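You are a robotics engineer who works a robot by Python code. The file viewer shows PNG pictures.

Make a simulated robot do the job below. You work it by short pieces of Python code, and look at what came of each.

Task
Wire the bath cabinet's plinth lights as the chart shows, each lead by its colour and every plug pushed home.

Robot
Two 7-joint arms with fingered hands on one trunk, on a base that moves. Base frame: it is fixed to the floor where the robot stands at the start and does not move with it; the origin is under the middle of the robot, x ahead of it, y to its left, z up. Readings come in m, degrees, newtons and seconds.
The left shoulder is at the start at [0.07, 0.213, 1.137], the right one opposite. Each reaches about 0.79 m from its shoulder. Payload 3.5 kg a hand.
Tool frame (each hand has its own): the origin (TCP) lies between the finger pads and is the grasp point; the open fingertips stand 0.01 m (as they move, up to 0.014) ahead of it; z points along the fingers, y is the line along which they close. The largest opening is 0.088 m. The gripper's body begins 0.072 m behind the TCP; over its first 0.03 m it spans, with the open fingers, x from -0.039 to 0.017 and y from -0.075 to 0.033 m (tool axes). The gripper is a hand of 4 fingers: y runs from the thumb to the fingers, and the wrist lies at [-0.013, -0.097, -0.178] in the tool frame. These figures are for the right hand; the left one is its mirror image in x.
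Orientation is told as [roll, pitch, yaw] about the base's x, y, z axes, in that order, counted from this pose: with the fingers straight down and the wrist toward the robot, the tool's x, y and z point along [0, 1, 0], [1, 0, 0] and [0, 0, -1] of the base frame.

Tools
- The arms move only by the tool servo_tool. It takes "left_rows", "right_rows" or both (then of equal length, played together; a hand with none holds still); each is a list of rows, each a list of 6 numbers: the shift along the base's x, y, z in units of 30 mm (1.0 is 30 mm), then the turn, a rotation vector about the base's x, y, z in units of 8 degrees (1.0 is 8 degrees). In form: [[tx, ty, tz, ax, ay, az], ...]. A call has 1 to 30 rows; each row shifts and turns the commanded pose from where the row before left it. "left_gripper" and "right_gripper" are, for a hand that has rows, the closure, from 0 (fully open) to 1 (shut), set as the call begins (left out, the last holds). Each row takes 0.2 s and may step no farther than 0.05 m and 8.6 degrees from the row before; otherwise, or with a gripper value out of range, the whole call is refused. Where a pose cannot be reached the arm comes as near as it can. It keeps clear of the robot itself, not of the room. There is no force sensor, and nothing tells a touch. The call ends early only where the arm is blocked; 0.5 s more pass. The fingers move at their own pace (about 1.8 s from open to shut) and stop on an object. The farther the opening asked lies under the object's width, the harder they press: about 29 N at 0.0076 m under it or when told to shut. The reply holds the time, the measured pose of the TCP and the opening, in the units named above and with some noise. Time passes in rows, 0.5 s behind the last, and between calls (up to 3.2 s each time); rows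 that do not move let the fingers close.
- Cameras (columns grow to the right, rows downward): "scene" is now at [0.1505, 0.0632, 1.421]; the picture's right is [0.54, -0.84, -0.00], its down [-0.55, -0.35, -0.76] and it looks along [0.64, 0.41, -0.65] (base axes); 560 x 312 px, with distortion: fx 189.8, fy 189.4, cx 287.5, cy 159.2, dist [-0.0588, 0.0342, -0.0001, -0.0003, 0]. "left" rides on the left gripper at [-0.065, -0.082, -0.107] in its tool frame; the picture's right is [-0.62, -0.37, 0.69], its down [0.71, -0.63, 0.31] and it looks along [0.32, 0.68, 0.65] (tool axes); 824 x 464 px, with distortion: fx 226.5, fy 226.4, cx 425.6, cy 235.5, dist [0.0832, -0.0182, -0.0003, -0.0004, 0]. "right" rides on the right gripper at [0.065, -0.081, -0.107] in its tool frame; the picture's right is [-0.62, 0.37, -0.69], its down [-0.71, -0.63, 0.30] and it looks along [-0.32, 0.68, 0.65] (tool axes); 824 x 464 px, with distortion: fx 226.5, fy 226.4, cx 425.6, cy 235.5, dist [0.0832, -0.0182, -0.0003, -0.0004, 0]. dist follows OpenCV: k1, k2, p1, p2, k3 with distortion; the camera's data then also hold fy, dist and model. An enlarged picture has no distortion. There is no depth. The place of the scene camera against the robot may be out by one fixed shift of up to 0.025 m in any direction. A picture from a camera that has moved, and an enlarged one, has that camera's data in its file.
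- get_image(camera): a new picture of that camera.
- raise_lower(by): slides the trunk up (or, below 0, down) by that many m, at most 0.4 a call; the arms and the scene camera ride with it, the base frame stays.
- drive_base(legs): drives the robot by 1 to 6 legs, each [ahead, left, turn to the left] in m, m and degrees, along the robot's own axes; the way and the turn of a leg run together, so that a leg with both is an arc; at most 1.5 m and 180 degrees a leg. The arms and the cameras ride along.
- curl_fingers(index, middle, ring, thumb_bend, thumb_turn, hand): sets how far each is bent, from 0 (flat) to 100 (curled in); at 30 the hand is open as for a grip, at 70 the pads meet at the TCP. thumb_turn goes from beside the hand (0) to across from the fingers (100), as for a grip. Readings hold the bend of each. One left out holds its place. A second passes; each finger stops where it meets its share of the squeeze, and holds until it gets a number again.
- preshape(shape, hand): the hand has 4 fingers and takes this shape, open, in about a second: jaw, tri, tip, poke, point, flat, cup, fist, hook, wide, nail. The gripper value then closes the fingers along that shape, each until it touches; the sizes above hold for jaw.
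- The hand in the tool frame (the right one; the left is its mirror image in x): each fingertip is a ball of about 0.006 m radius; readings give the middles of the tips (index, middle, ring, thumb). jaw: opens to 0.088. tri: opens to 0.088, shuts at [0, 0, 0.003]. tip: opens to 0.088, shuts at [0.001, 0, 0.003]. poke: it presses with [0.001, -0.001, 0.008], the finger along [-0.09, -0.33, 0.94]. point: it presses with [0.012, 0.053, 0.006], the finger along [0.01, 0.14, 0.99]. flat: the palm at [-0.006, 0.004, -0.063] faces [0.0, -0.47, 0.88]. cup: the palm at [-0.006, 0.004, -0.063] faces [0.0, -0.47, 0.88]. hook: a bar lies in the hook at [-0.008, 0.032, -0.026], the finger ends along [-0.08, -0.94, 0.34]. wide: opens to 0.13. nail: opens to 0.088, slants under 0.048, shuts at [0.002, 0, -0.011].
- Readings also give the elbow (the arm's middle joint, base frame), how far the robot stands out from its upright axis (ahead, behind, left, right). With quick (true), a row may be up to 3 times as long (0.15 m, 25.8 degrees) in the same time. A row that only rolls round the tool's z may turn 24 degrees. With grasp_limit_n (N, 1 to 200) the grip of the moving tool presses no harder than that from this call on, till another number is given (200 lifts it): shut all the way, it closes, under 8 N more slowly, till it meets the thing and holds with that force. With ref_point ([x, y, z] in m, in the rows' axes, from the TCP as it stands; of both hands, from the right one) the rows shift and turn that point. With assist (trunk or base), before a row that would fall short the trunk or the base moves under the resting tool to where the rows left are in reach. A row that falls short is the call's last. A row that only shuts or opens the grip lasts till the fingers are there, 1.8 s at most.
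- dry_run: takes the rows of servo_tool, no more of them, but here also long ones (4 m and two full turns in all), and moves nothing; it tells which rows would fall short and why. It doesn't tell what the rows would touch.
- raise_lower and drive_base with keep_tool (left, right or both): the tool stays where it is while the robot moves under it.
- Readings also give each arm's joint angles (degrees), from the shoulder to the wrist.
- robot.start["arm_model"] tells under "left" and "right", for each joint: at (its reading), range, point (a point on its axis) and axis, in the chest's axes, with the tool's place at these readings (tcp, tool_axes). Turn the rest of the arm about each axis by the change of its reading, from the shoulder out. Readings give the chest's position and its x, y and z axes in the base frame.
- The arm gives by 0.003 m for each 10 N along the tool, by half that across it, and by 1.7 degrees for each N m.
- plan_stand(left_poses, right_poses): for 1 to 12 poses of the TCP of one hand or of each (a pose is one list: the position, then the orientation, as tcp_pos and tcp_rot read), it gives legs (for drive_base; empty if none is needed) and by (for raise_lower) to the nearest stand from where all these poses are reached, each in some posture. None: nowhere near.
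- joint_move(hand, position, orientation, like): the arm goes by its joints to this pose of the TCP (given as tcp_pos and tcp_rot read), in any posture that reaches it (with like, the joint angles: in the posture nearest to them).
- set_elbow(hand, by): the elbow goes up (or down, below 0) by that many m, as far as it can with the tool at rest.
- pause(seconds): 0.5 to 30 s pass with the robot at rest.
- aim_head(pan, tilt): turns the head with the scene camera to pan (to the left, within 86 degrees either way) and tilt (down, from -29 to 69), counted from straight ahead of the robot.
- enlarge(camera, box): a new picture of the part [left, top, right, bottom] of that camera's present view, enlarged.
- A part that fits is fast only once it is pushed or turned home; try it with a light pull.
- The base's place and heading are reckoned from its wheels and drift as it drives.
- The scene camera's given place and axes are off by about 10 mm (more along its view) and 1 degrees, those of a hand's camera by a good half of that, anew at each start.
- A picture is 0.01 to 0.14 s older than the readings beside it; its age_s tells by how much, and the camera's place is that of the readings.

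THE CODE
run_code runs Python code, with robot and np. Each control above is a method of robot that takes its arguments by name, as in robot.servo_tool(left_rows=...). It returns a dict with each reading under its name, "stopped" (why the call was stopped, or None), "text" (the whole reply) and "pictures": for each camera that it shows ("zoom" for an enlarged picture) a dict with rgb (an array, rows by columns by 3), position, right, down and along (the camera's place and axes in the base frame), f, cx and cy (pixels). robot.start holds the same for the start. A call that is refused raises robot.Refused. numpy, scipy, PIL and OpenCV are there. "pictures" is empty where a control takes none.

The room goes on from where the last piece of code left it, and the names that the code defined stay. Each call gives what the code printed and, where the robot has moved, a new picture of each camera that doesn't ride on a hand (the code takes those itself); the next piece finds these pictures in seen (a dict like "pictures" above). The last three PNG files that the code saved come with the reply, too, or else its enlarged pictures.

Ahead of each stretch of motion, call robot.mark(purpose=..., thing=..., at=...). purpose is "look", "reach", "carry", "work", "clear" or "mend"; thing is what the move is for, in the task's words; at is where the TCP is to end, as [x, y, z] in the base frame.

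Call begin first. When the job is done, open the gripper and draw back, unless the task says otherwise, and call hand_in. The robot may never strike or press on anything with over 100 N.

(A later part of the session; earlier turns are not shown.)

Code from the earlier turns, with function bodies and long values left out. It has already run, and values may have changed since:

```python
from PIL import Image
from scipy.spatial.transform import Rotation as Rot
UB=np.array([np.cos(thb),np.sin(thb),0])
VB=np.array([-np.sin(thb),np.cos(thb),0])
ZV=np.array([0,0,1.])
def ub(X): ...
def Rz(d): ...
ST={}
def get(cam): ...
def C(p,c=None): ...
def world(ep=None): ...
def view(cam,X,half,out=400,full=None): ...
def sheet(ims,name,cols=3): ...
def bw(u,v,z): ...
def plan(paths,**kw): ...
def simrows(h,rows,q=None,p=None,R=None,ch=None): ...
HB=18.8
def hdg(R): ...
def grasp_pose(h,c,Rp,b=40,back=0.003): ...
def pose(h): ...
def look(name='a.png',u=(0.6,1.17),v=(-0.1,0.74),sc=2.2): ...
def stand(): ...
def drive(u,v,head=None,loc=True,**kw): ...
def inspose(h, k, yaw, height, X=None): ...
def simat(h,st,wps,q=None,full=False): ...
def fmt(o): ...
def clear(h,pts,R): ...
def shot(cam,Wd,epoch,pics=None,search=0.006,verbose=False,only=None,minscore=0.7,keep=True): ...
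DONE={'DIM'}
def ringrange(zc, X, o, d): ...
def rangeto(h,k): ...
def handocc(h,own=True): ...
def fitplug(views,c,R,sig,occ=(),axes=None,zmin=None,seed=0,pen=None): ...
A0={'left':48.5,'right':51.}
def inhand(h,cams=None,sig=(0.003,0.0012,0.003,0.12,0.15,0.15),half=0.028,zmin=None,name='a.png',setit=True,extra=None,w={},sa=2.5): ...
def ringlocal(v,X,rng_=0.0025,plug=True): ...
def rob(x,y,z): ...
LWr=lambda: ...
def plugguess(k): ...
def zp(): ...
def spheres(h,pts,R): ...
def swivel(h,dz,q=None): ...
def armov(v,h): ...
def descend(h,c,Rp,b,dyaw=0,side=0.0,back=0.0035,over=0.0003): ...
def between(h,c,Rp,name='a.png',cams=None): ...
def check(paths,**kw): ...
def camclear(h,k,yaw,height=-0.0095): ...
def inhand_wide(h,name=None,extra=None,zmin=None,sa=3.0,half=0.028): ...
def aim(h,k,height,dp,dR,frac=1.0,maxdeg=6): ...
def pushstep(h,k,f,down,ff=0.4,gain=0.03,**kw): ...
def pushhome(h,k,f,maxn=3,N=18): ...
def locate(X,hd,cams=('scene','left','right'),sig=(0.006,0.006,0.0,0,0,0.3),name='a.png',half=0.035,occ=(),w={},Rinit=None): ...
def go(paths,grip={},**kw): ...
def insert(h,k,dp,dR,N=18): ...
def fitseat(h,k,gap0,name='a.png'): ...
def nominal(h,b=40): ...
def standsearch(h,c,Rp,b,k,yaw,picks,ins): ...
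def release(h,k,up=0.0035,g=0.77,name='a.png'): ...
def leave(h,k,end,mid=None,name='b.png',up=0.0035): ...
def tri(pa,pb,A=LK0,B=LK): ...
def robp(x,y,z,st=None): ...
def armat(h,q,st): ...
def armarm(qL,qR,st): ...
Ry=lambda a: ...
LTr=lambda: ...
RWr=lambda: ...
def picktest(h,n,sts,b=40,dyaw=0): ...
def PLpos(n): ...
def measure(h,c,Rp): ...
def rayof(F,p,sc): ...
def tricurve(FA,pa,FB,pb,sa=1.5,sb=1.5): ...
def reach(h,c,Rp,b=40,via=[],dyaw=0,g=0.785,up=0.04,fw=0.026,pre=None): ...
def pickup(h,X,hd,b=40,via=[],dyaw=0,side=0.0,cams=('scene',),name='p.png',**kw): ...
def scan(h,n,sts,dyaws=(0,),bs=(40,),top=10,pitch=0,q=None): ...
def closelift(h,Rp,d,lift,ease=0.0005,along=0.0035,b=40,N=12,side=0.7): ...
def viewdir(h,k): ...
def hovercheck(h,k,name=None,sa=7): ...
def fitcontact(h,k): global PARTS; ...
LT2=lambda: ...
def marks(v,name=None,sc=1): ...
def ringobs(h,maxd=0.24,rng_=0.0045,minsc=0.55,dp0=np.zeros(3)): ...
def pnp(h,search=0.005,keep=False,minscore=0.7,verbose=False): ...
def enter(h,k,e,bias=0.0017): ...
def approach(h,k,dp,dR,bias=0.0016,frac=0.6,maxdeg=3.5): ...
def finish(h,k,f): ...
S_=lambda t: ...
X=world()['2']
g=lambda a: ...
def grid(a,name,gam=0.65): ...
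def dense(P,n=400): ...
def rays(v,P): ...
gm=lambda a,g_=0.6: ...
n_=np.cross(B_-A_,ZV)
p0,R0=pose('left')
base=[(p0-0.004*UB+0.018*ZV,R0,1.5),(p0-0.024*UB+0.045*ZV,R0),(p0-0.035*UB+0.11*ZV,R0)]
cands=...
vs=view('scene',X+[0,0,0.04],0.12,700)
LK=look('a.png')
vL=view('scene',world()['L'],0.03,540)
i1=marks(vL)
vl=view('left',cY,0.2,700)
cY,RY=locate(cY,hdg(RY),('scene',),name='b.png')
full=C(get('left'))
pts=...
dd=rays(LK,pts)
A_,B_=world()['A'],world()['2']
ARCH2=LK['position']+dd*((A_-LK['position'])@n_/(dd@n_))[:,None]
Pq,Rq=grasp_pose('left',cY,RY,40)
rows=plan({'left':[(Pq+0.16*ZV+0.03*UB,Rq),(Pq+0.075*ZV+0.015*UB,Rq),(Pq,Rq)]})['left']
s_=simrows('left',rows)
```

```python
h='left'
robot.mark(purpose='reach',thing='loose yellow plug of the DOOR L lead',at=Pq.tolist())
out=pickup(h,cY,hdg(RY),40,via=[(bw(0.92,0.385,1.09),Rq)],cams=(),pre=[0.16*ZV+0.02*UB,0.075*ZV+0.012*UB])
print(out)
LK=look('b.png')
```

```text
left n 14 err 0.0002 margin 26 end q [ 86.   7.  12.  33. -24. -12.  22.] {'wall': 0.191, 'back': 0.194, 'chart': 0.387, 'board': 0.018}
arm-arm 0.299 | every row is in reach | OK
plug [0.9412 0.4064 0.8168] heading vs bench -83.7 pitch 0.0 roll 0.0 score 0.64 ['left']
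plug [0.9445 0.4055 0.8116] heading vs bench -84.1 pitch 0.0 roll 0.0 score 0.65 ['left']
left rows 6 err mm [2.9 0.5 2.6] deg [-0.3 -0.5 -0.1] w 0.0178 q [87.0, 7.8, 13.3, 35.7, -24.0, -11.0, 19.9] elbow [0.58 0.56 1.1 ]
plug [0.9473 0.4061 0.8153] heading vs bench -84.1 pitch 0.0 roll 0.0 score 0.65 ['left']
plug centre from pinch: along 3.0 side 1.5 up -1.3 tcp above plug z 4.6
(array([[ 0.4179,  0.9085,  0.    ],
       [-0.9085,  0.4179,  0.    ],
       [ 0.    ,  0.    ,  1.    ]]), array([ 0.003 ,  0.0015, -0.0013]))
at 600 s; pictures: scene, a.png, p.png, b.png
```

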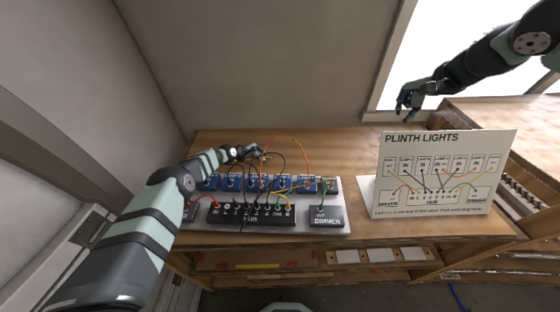

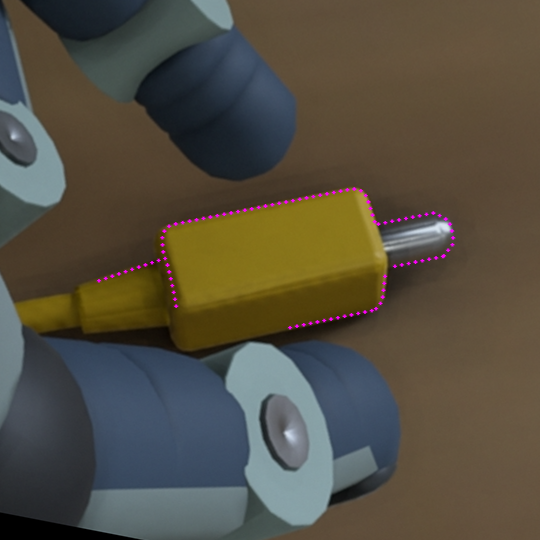

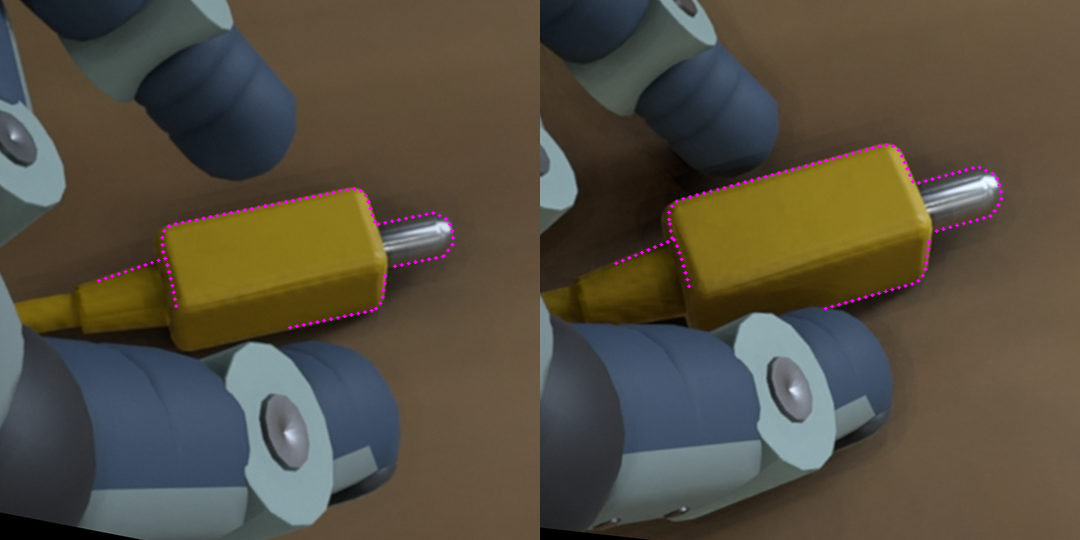

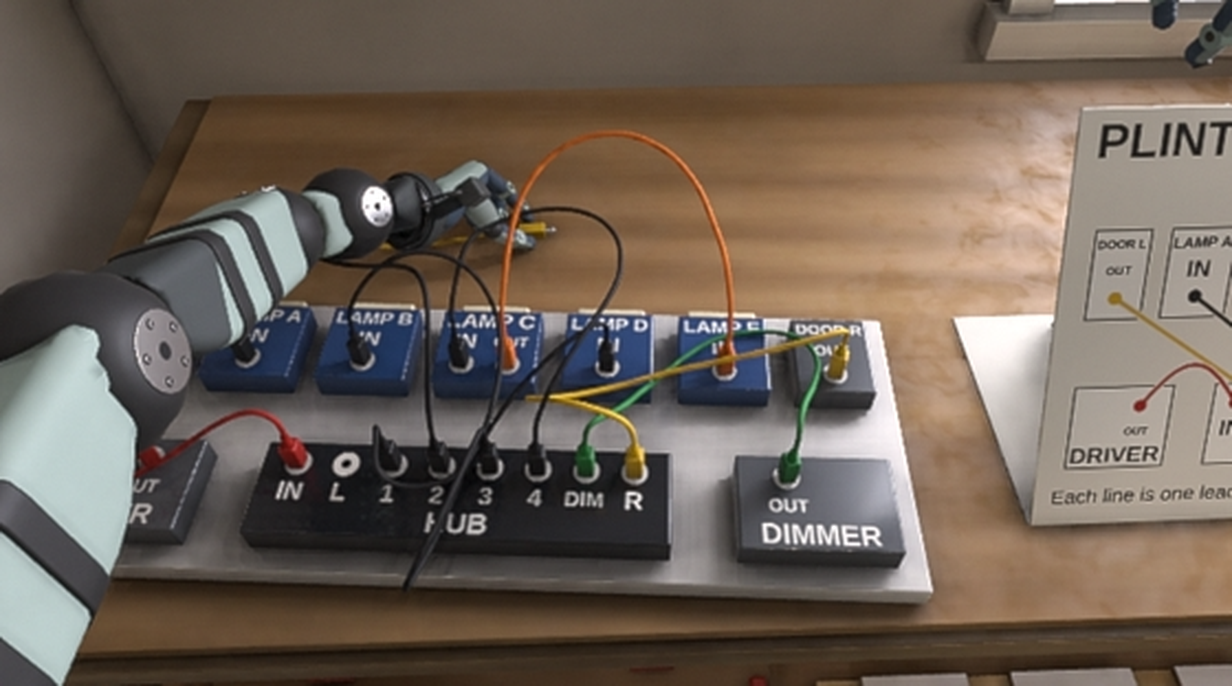

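```python
robot.mark(purpose='carry',thing='yellow plug to HUB L',at=(world()['L']+[0,0,0.05]).tolist())
ok=closelift(h,out[0],out[1],0.10*ZV+0.01*UB,ease=-0.0008); print(ok,ST['left_width'],np.round(np.array(ST['left_fingertips'])*1000,1)[[0,3]])
LK=look('b.png')
```

```text
left in hand c [-2.9 -0.2  8.5] a 49.3 ytilt -2.2 roll -2.5 up 0.2 along 3.6 score 0.70
True 0.0089 [[ -1.1   7.8   3.2]
 [ -1.1 -12.2   2. ]]
at 603 s; pictures: scene, a.png, b.png
```

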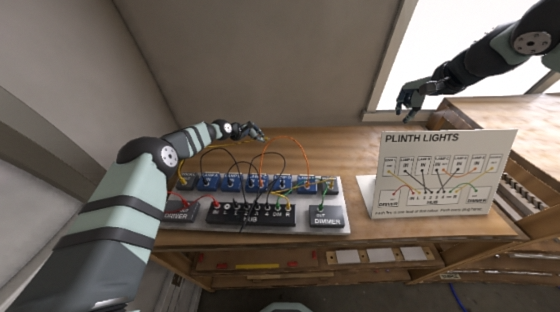

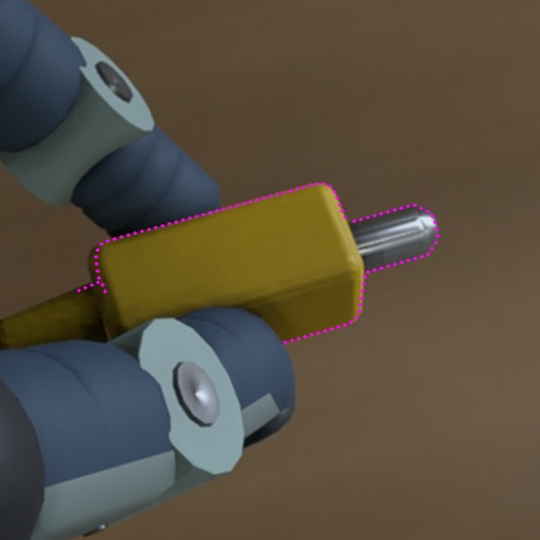

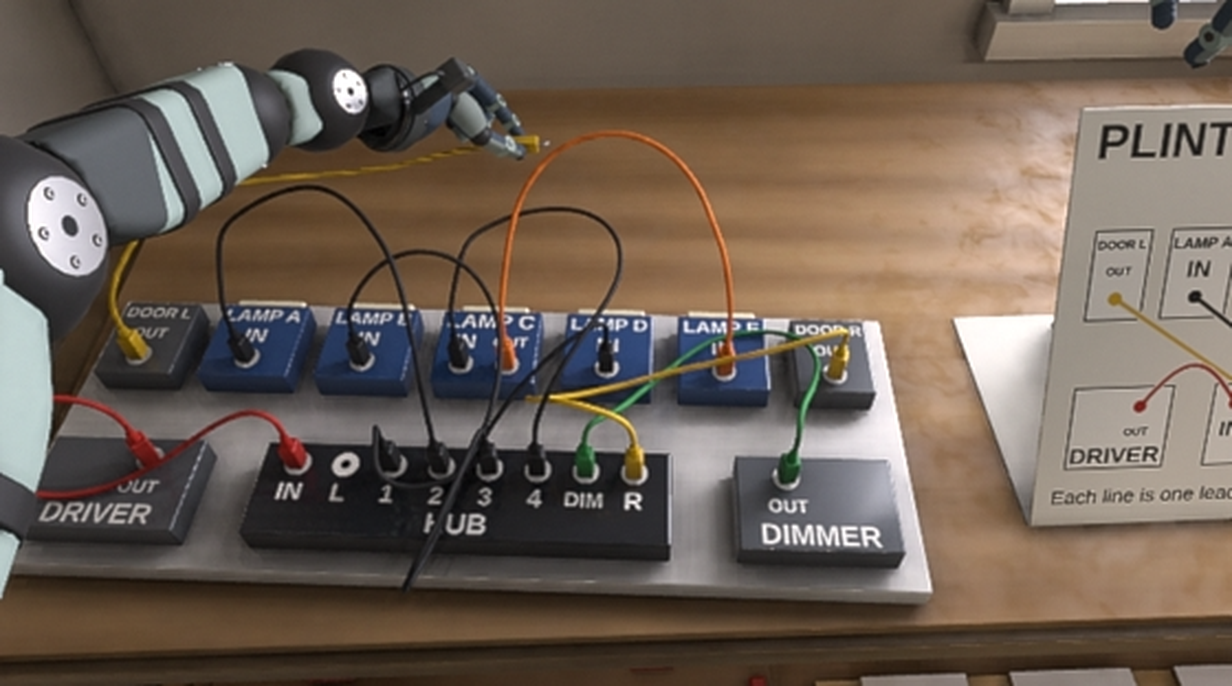

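```python
from scipy.spatial.transform import Slerp
k='L'
def sl(Ra,Rb,t): return Slerp([0,1],Rot.from_matrix([Ra,Rb]))(t).as_matrix()
p0,R0=pose(h)
for yaw in (90,80):
    Pi,Ri=inspose(h,k,yaw,0.022)
    for zz in (1.09,):
        pathL=[(bw(0.905,0.46,1.04),sl(R0,Ri,0.15)),(bw(0.80,0.52,zz),sl(R0,Ri,0.55)),(bw(0.705,0.525,zz-0.04),sl(R0,Ri,0.95)),inspose(h,k,yaw,0.09),(Pi,Ri)]
        o=simat(h,tuple(stand()),pathL+[inspose(h,k,yaw,-0.015)]); print(yaw,fmt(o)); print([x['q'].round().tolist() for x in o]); check({h:pathL})
```

```text
90 m35 q4= 71 w0.16 c0.40 b0.13 ez1.30 | m20 q4=100 w0.10 c0.45 b0.22 ez1.38 | m16 q4=127 w0.09 c0.48 b0.20 ez1.39 | m 8 q4=136 w0.10 c0.47 b0.14 ez1.35 | m13 q4=131 w0.10 c0.47 b0.07 ez1.29 | m15 q4=127 w0.10 c0.46 b0.03 ez1.25
[[128.0, 12.0, 1.0, 71.0, -30.0, -13.0, 8.0], [150.0, 11.0, -20.0, 100.0, -50.0, -5.0, -45.0], [154.0, 9.0, -32.0, 127.0, -65.0, -1.0, -114.0], [143.0, 14.0, -31.0, 136.0, -67.0, 7.0, -140.0], [128.0, 21.0, -25.0, 131.0, -68.0, 13.0, -149.0], [120.0, 23.0, -21.0, 127.0, -69.0, 16.0, -153.0]]
left n 27 err 0.0002 margin 8 end q [ 129.   21.  -25.  131.  -68.   13. -150.] {'wall': 0.095, 'back': 0.206, 'chart': 0.402, 'board': 0.069}
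arm-arm 0.31 | every row is in reach | OK
80 m34 q4= 72 w0.17 c0.40 b0.13 ez1.30 | m18 q4=103 w0.13 c0.44 b0.22 ez1.39 | m12 q4=132 w0.12 c0.48 b0.20 ez1.40 | m 2 q4=142 w0.12 c0.47 b0.14 ez1.36 | m 7 q4=137 w0.11 c0.46 b0.07 ez1.29 | m12 q4=132 w0.10 c0.46 b0.03 ez1.25
[[129.0, 11.0, 1.0, 72.0, -28.0, -13.0, 9.0], [152.0, 7.0, -19.0, 103.0, -44.0, -3.0, -41.0], [158.0, 6.0, -30.0, 132.0, -58.0, 9.0, -109.0], [145.0, 14.0, -27.0, 142.0, -62.0, 20.0, -136.0], [129.0, 22.0, -21.0, 137.0, -65.0, 26.0, -149.0], [119.0, 25.0, -17.0, 132.0, -67.0, 28.0, -154.0]]
left n 26 err 0.0001 margin 3 end q [ 129.   23.  -21.  137.  -65.   25. -149.] {'wall': 0.109, 'back': 0.206, 'chart': 0.402, 'board': 0.069}
arm-arm 0.31 | every row is in reach | OK
at 603 s; pictures: scene
```

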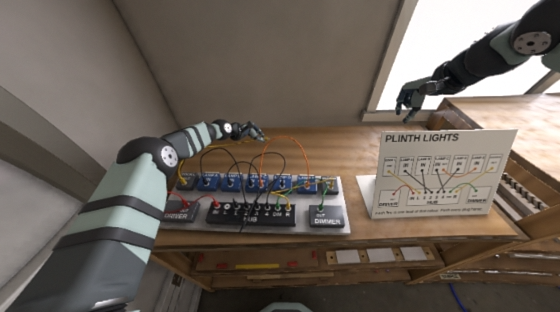

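```python
yaw=90; Pi,Ri=inspose(h,k,yaw,0.022); zz=1.09
pathL=[(bw(0.905,0.46,1.04),sl(R0,Ri,0.15)),(bw(0.80,0.52,zz),sl(R0,Ri,0.55)),(bw(0.705,0.525,zz-0.04),sl(R0,Ri,0.95)),inspose(h,k,yaw,0.09),(Pi,Ri,1.5)]
go({h:pathL})
A0[h]=52
dp,dR,e=hovercheck(h,k,name='a.png')
X=world()[k]
vl=view('left',X-dp+[0,0,0.03],0.06,800); Image.fromarray(gm(vl['rgb'],0.75)).save('c.png')
LK=look('b.png')
```

```text
left n 28 err 0.0001 margin 8 end q [ 129.   21.  -25.  131.  -68.   13. -150.] {'wall': 0.095, 'back': 0.206, 'chart': 0.402, 'board': 0.069}
arm-arm 0.31 | every row is in reach | OK
pnp 4 [-0.1 -1.6  1.2] ring 0.86 [ 0.  0. -0.] 1.012
left in hand c [-3.5 -0.2  8.2] a 54.6 ytilt 0.5 roll -0.5 up 0.5 along 3.9 score 0.74
L pin tip - socket (u,v,z) mm [-6.2 -0.8 25.6] tilt [-5.5 -3.1]
at 609 s; pictures: scene, a.png, c.png, b.png
```

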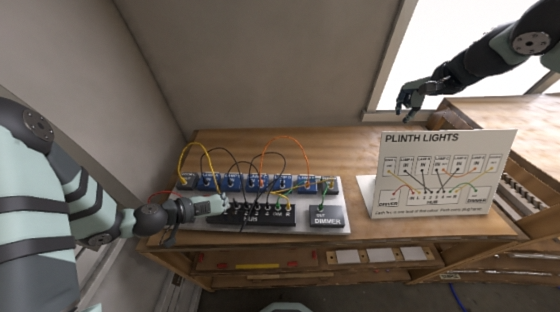

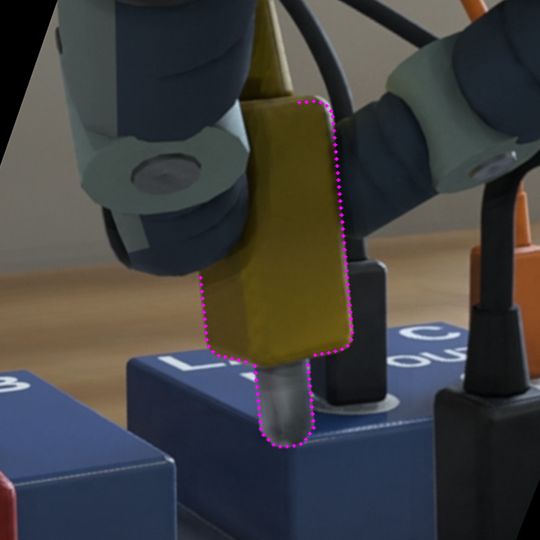

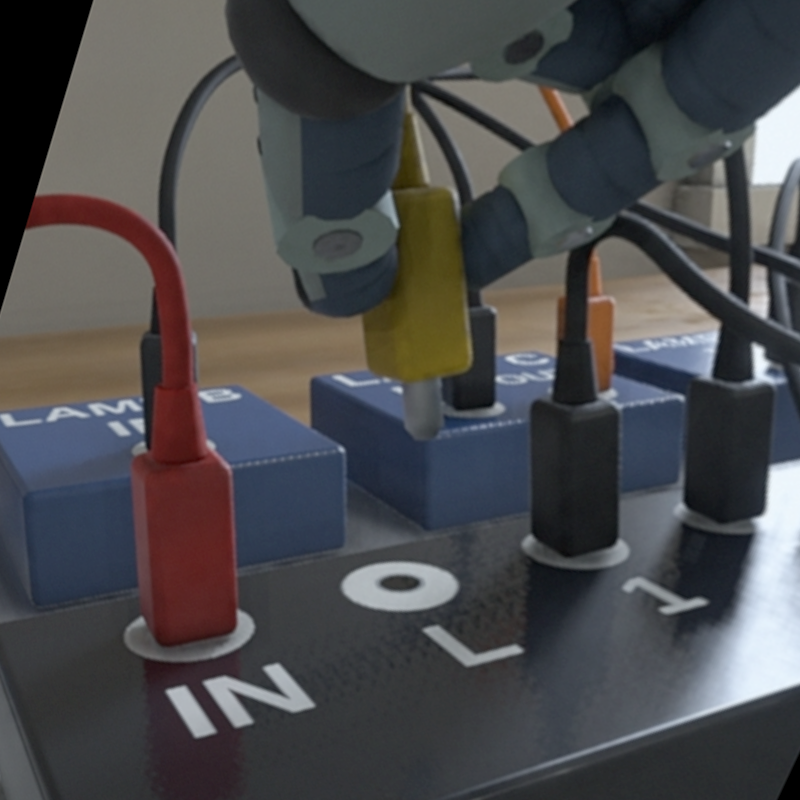

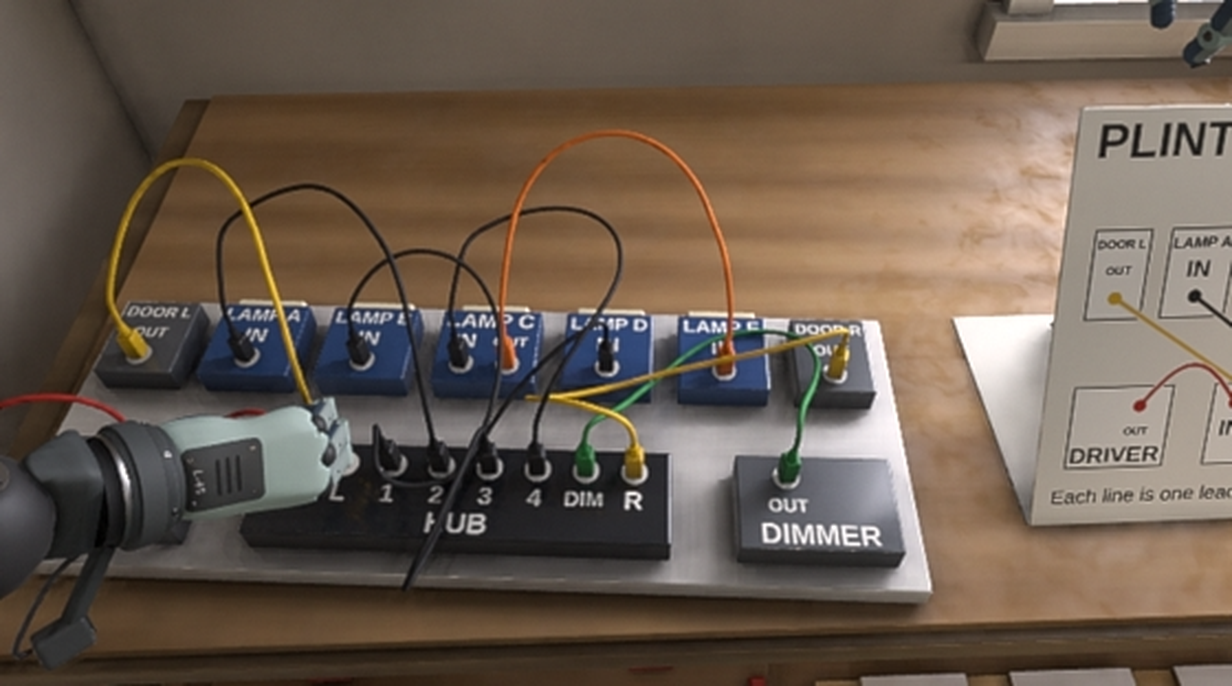

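```python
f,dp,dR,e=approach(h,k,dp,dR)
print(ST['left_width'],np.round(np.array(ST['left_fingertips'])*1000,1)[[0,3]])
```

```text
pnp 3 [-0.2 -2.2  1.8] ring 0.84 [ 0.  0. -0.] 1.008
left in hand c [-2.8 -0.3  8.4] a 55.1 ytilt -2.7 roll -2.7 up -0.1 along 3.5 score 0.76
L pin tip - socket (u,v,z) mm [ 4.1 -0.   4.4] tilt [-2.6  1.9]
pnp 3 [ 0.2 -1.   2.2] L gap 8.1 mm lean [-0.9 -1. ] tcp [-3.4 -1.6 27.2] inh [-3.1 -1.3  6.3] score 0.72 ring 0.81 [ 0.   0.1 -0. ] 1.012
0.0116 [[ -1.1   7.8   3.2]
 [  0.7 -12.1   2.4]]
at 611 s; pictures: scene, p.png
```

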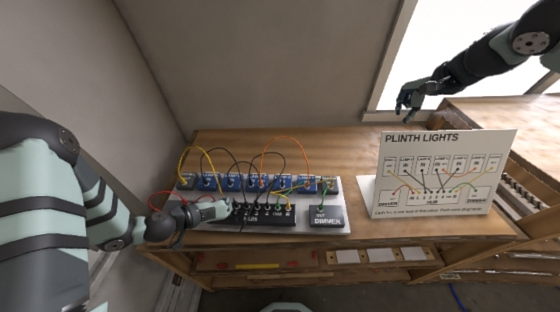

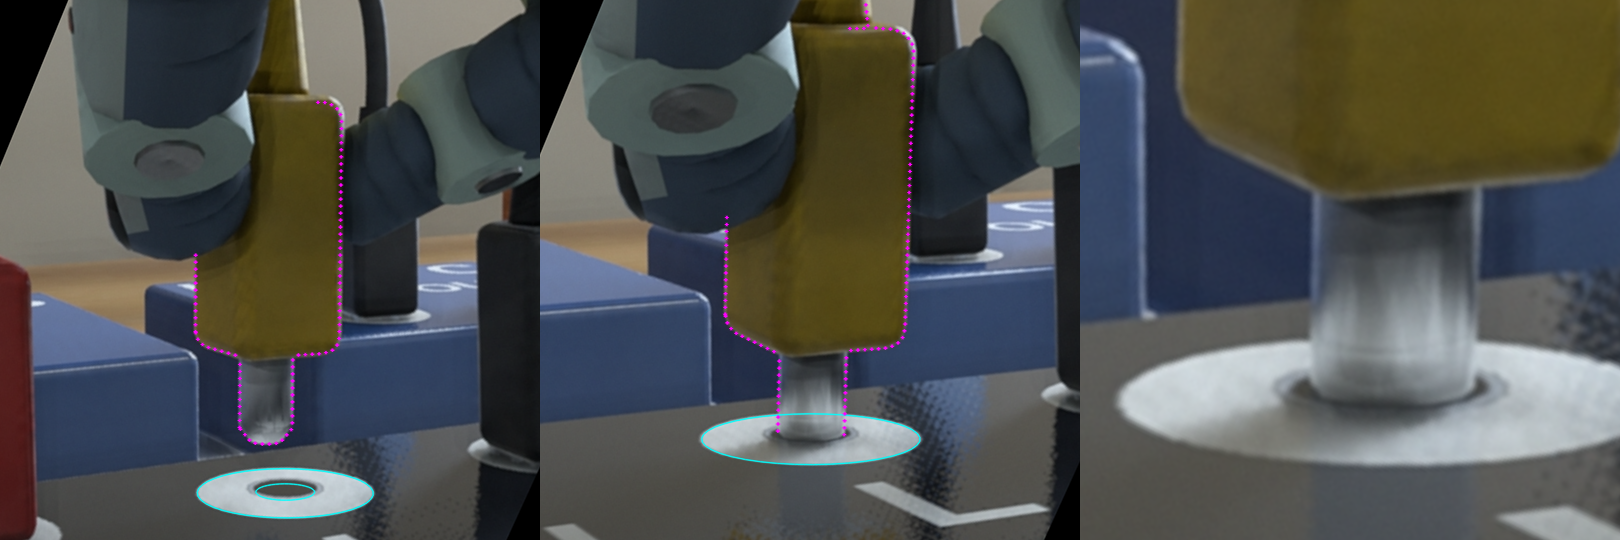

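```python
f=finish(h,k,f)
print(ST['left_width'],np.round(np.array(ST['left_fingertips'])*1000,1)[[0,3]])
```

```text
step [ 0.4  1.8 -6.3]
pnp 3 [-0.7 -0.7  1.9] L gap 5.4 mm lean [-2.2 -0.6] tcp [-4.2 -1.  23.3] inh [-1.9 -0.8  5.7] score 0.75 ring 0.79 [-0.   0.  -0.1] 1.012
  step [ 0.9  1.7 -3.6]
pnp 3 [ 0.6 -0.9  2.2] L gap 2.3 mm lean [1.1 2. ] tcp [-1.8 -0.4 21.4] inh [-3.6 -1.2  5.6] score 0.75 ring 0.73 [-0.  -0.1  0. ] 1.008
  step [-0.6  0.1 -3. ]
pnp 3 [-0.9 -2.   2.5] L gap 0.9 mm lean [-0.3  0.1] tcp [-3.4 -0.5 18.4] inh [-1.7 -0.6  5.4] score 0.79 ring 0.75 [ 0.  0. -0.] 1.008
  step [ 0.1  0.3 -1.8]
pnp 3 [-0.2 -1.9  2.1] L gap 0.5 mm lean [-0.9  0.3] tcp [-3.4 -0.5 17.7] inh [-1.6 -0.6  5.2] score 0.78 ring 0.72 [ 0.  0. -0.] 1.008
{'gap': np.float64(0.0004821274566396694), 'lean': array([-0.0166, -0.0011,  0.    ]), 'score': 0.78} [-0.1338  0.0777  0.0238]
0.008 [[-1.1  7.8  3.2]
 [-0.1 -9.9  2.6]]
at 614 s; pictures: scene, p.png
```

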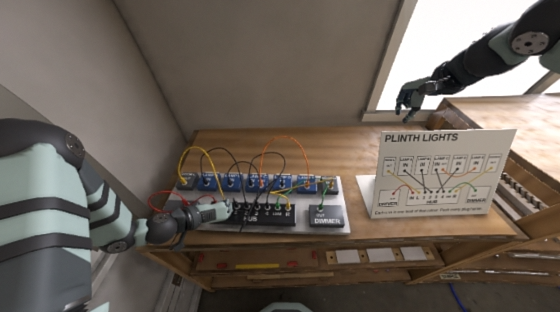

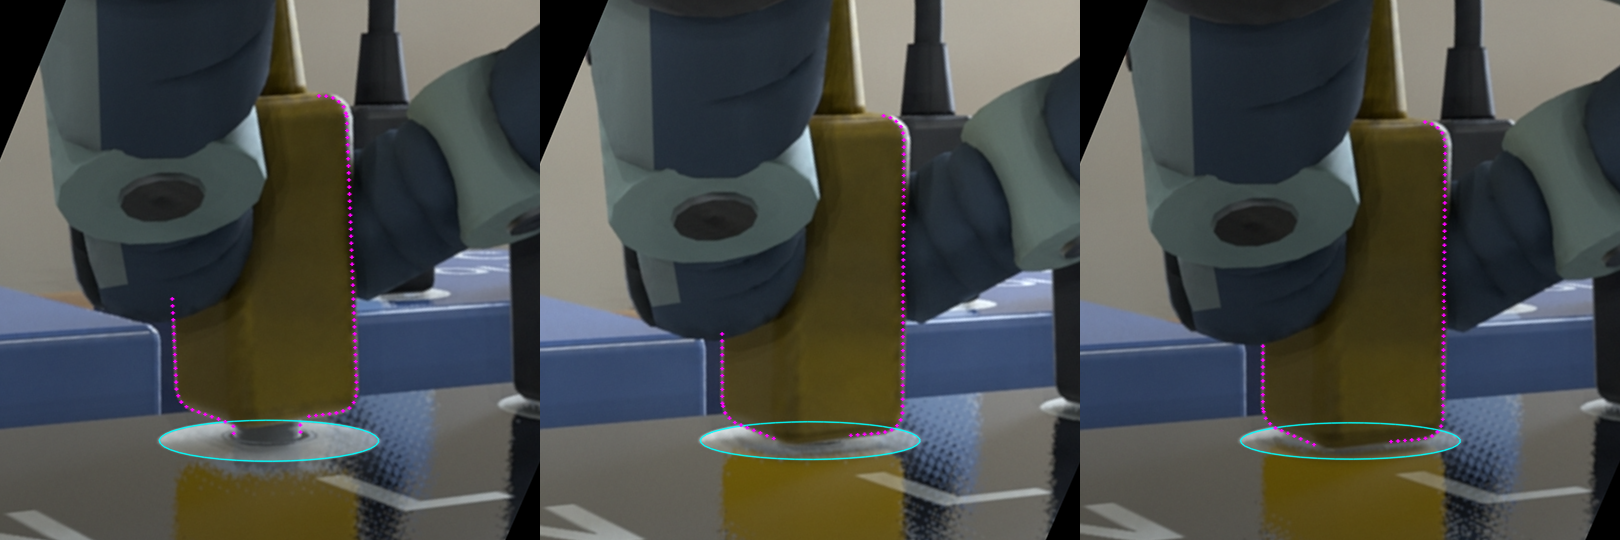

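```python
f=release(h,k,up=0.004,name=None)
from PIL import ImageDraw
def feet(cam,keys,name,half=0.016,out=330,cols=6,off=np.zeros(3),zc=0.007):
    ims=[]; full=C(get(cam))
    for k_ in keys:
        try: v_=view(cam,world()[k_]-off+[0,0,zc],half,out,full=full)
        except Exception as ex: v_=None
        a=np.zeros((out,out,3),np.uint8) if v_ is None else gm(v_['rgb'],0.7)
        im_=Image.fromarray(a); ImageDraw.Draw(im_).text((5,5),k_,fill=(255,0,255)); ims.append(np.array(im_))
    while len(ims)%cols: ims.append(np.zeros((out,out,3),np.uint8))
    sheet(ims,name,cols)
print(list(world()))
feet('left',list(world()),'a.png',off=np.array([-0.0002,-0.0019,0.0021]))
```

```text
pnp 3 [-0.8 -1.4  1.6] L gap 0.4 mm lean [ 0.4 -1.8] tcp [-3.5 -0.1 16.2] inh [-0.1  0.3  4.7] score 0.79 ring 0.72 [ 0.  0. -0.] 1.008
['doorL', 'A', 'B', 'Cin', 'Cout', 'D', 'E', 'doorR', 'driver', 'IN', 'L', '1', '2', '3', '4', 'DIM', 'R', 'dimmer']
at 615 s; pictures: scene, a.png
```

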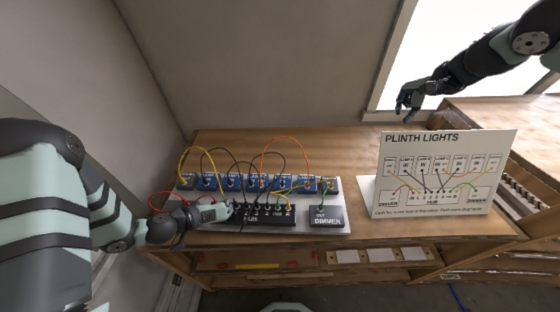

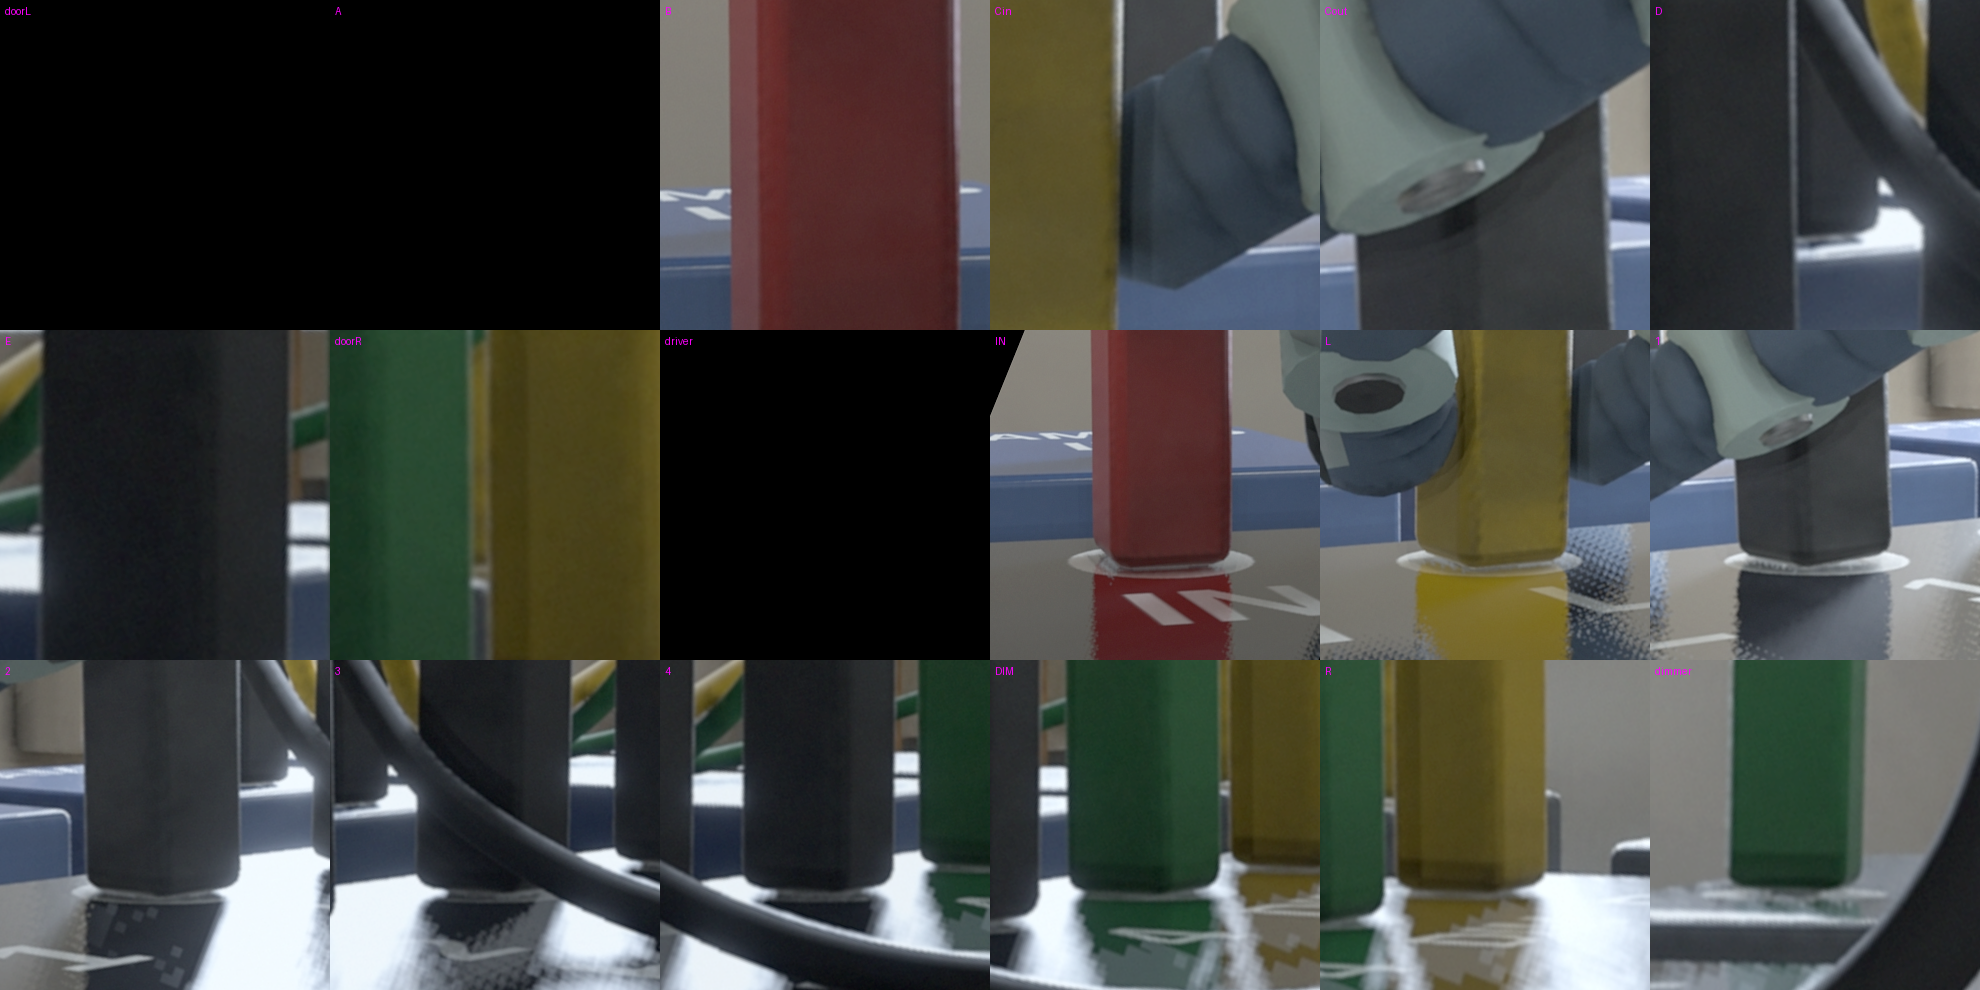

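```python
DONE.add('L'); p0,R0=pose(h)
pathC=[(p0-0.005*UB+0.018*ZV,R0,1.5),(p0-0.024*UB+0.045*ZV,R0),(p0-0.032*UB+0.075*ZV,R0)]
robot.mark(purpose='clear',thing='yellow plug in HUB L',at=pathC[-1][0].tolist())
go({h:pathC})
feet('left',['A','B','Cin','Cout','D','E','doorR','IN','L','1','2','3'],'a.png',off=np.array([-0.0002,-0.0019,0.0021]),half=0.02,zc=0.011)
vl=view('left',X+[0,0,0.04]-0.02*VB,0.09,900); Image.fromarray(gm(vl['rgb'],0.75)).save('b.png')
```

```text
left n 5 err 0.0002 margin 2 end q [ 137.   21.  -31.  142.  -70.   11. -158.] {'wall': 0.097, 'back': 0.528, 'chart': 0.465, 'board': 0.035}
arm-arm 0.31 | every row is in reach | OK
at 616 s; pictures: scene, a.png, b.png
```

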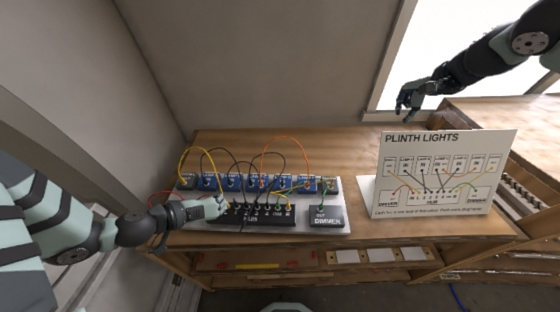

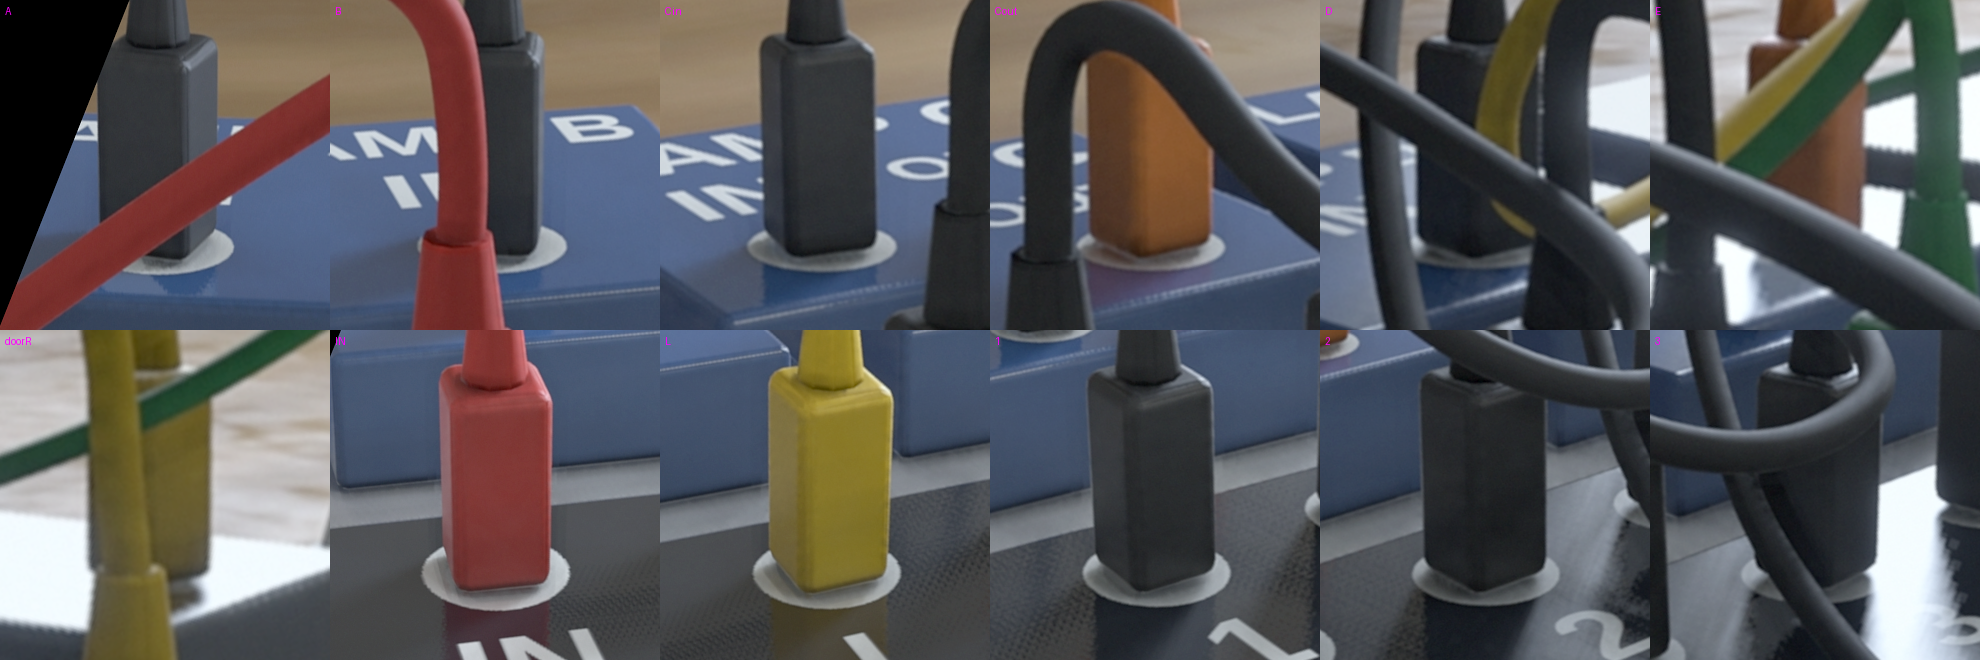

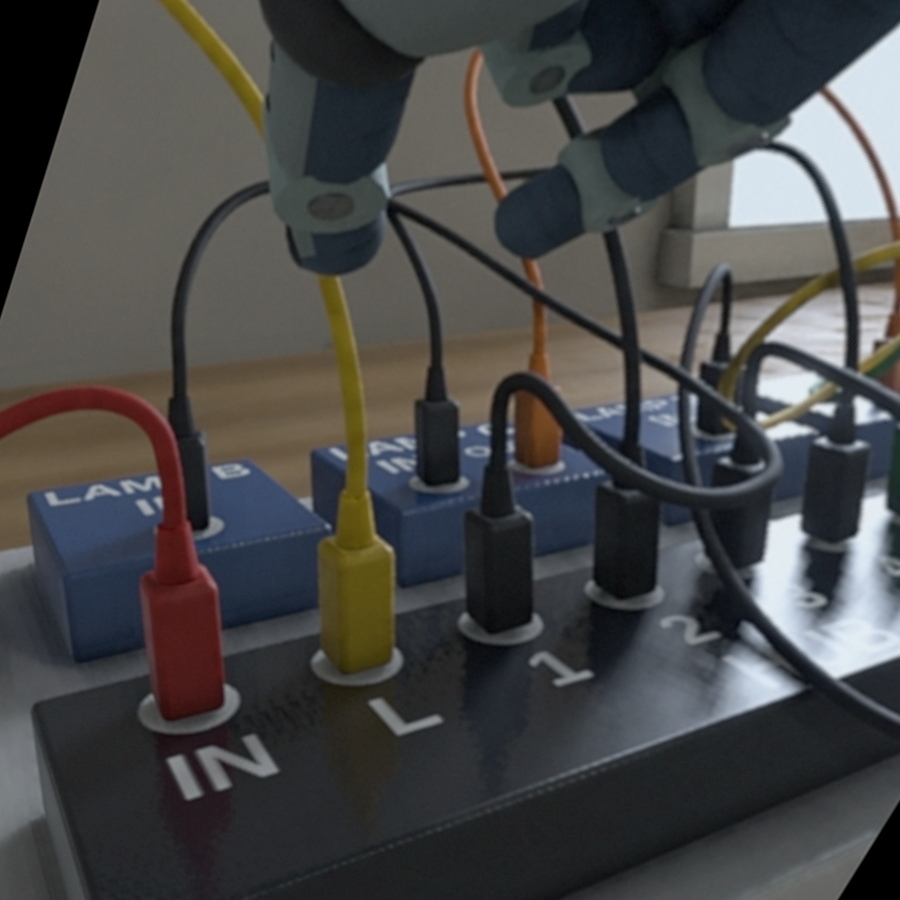

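```python
st=stand(); robot.mark(purpose='clear',thing='bath cabinet wiring board',at=(pose(h)[0]-0.14*UB-0.03*VB).tolist())
drive(st[0]-0.14,st[1]-0.03,st[2],loc=False)
LK=look('a.png')
p0,R0=pose(h); print(ub(p0),ub(pose('right')[0]))
for pth in ([(p0+0.07*ZV+0.02*UB-0.09*VB,Rz(15)@R0)],[(p0+0.07*ZV+0.01*UB-0.12*VB,Rz(20)@R0)]): check({h:pth})
```

```text
stand [ 0.078  0.282 19.1  ] 618.3
[0.4974 0.4797 0.9473] [ 0.6354 -0.0173  1.1517]
left n 6 err 0.0209 margin 1 end q [156. -22. -16. 143. -57.  36. -98.] {'wall': 0.141, 'back': 0.678, 'chart': 0.408, 'board': 0.174}
arm-arm 0.283 | left hand would fall short: row 2, 3, 4, 5 (row 2: joint 4 at its end (1 is at the shoulder); short by 0.021 m and 3.0 degrees; the last pose is in reach with the trunk moved by -0.1 m; with assist the robot looks for a place from which the rows are in reach) | NOT OK
left n 6 err 0.0288 margin 1 end q [167. -22.  11. 143. -21.  41. -66.] {'wall': 0.145, 'back': 0.686, 'chart': 0.386, 'board': 0.174}
arm-arm 0.277 | left hand would fall short: row 2, 3, 4, 5, 6 (row 2: joint 4, 5 at its end (1 is at the shoulder); short by 0.029 m and 4.0 degrees; the last pose is in reach with the trunk moved by -0.1 m; with assist the robot looks for a place from which the rows are in reach) | NOT OK
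at 618 s; pictures: scene, a.png
```

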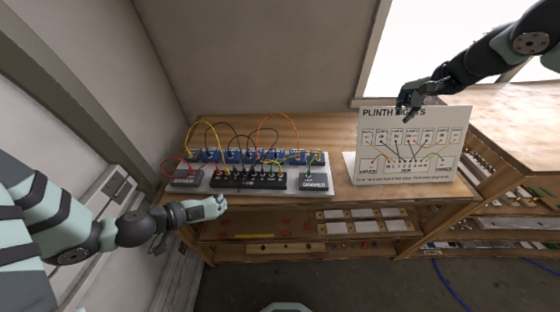

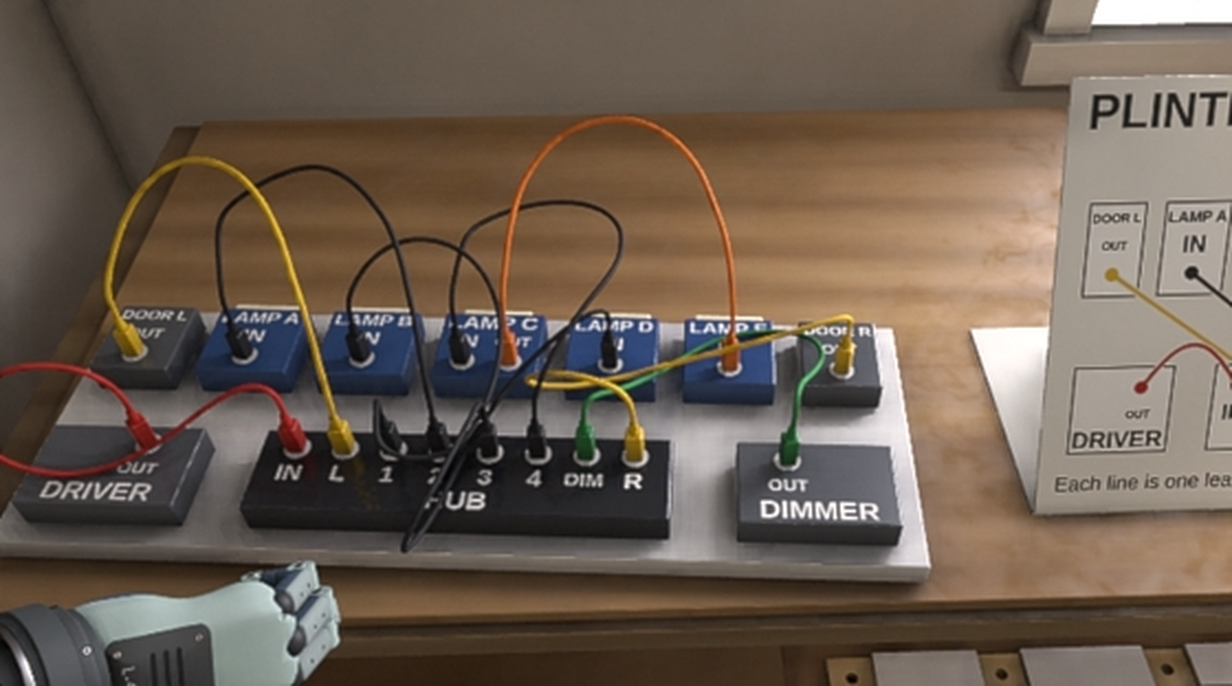

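```python
feet('scene',list(world()),'a.png',half=0.024,zc=0.012)
feet('left',['doorL','A','driver','B','E','doorR'],'b.png',half=0.024,zc=0.012)
vc=view('scene',bw(0.72,-0.205,0.94),0.23,1100); Image.fromarray(vc['rgb'][150:950]).save('c.png')
```

```text
at 618 s; pictures: a.png, b.png, c.png
```

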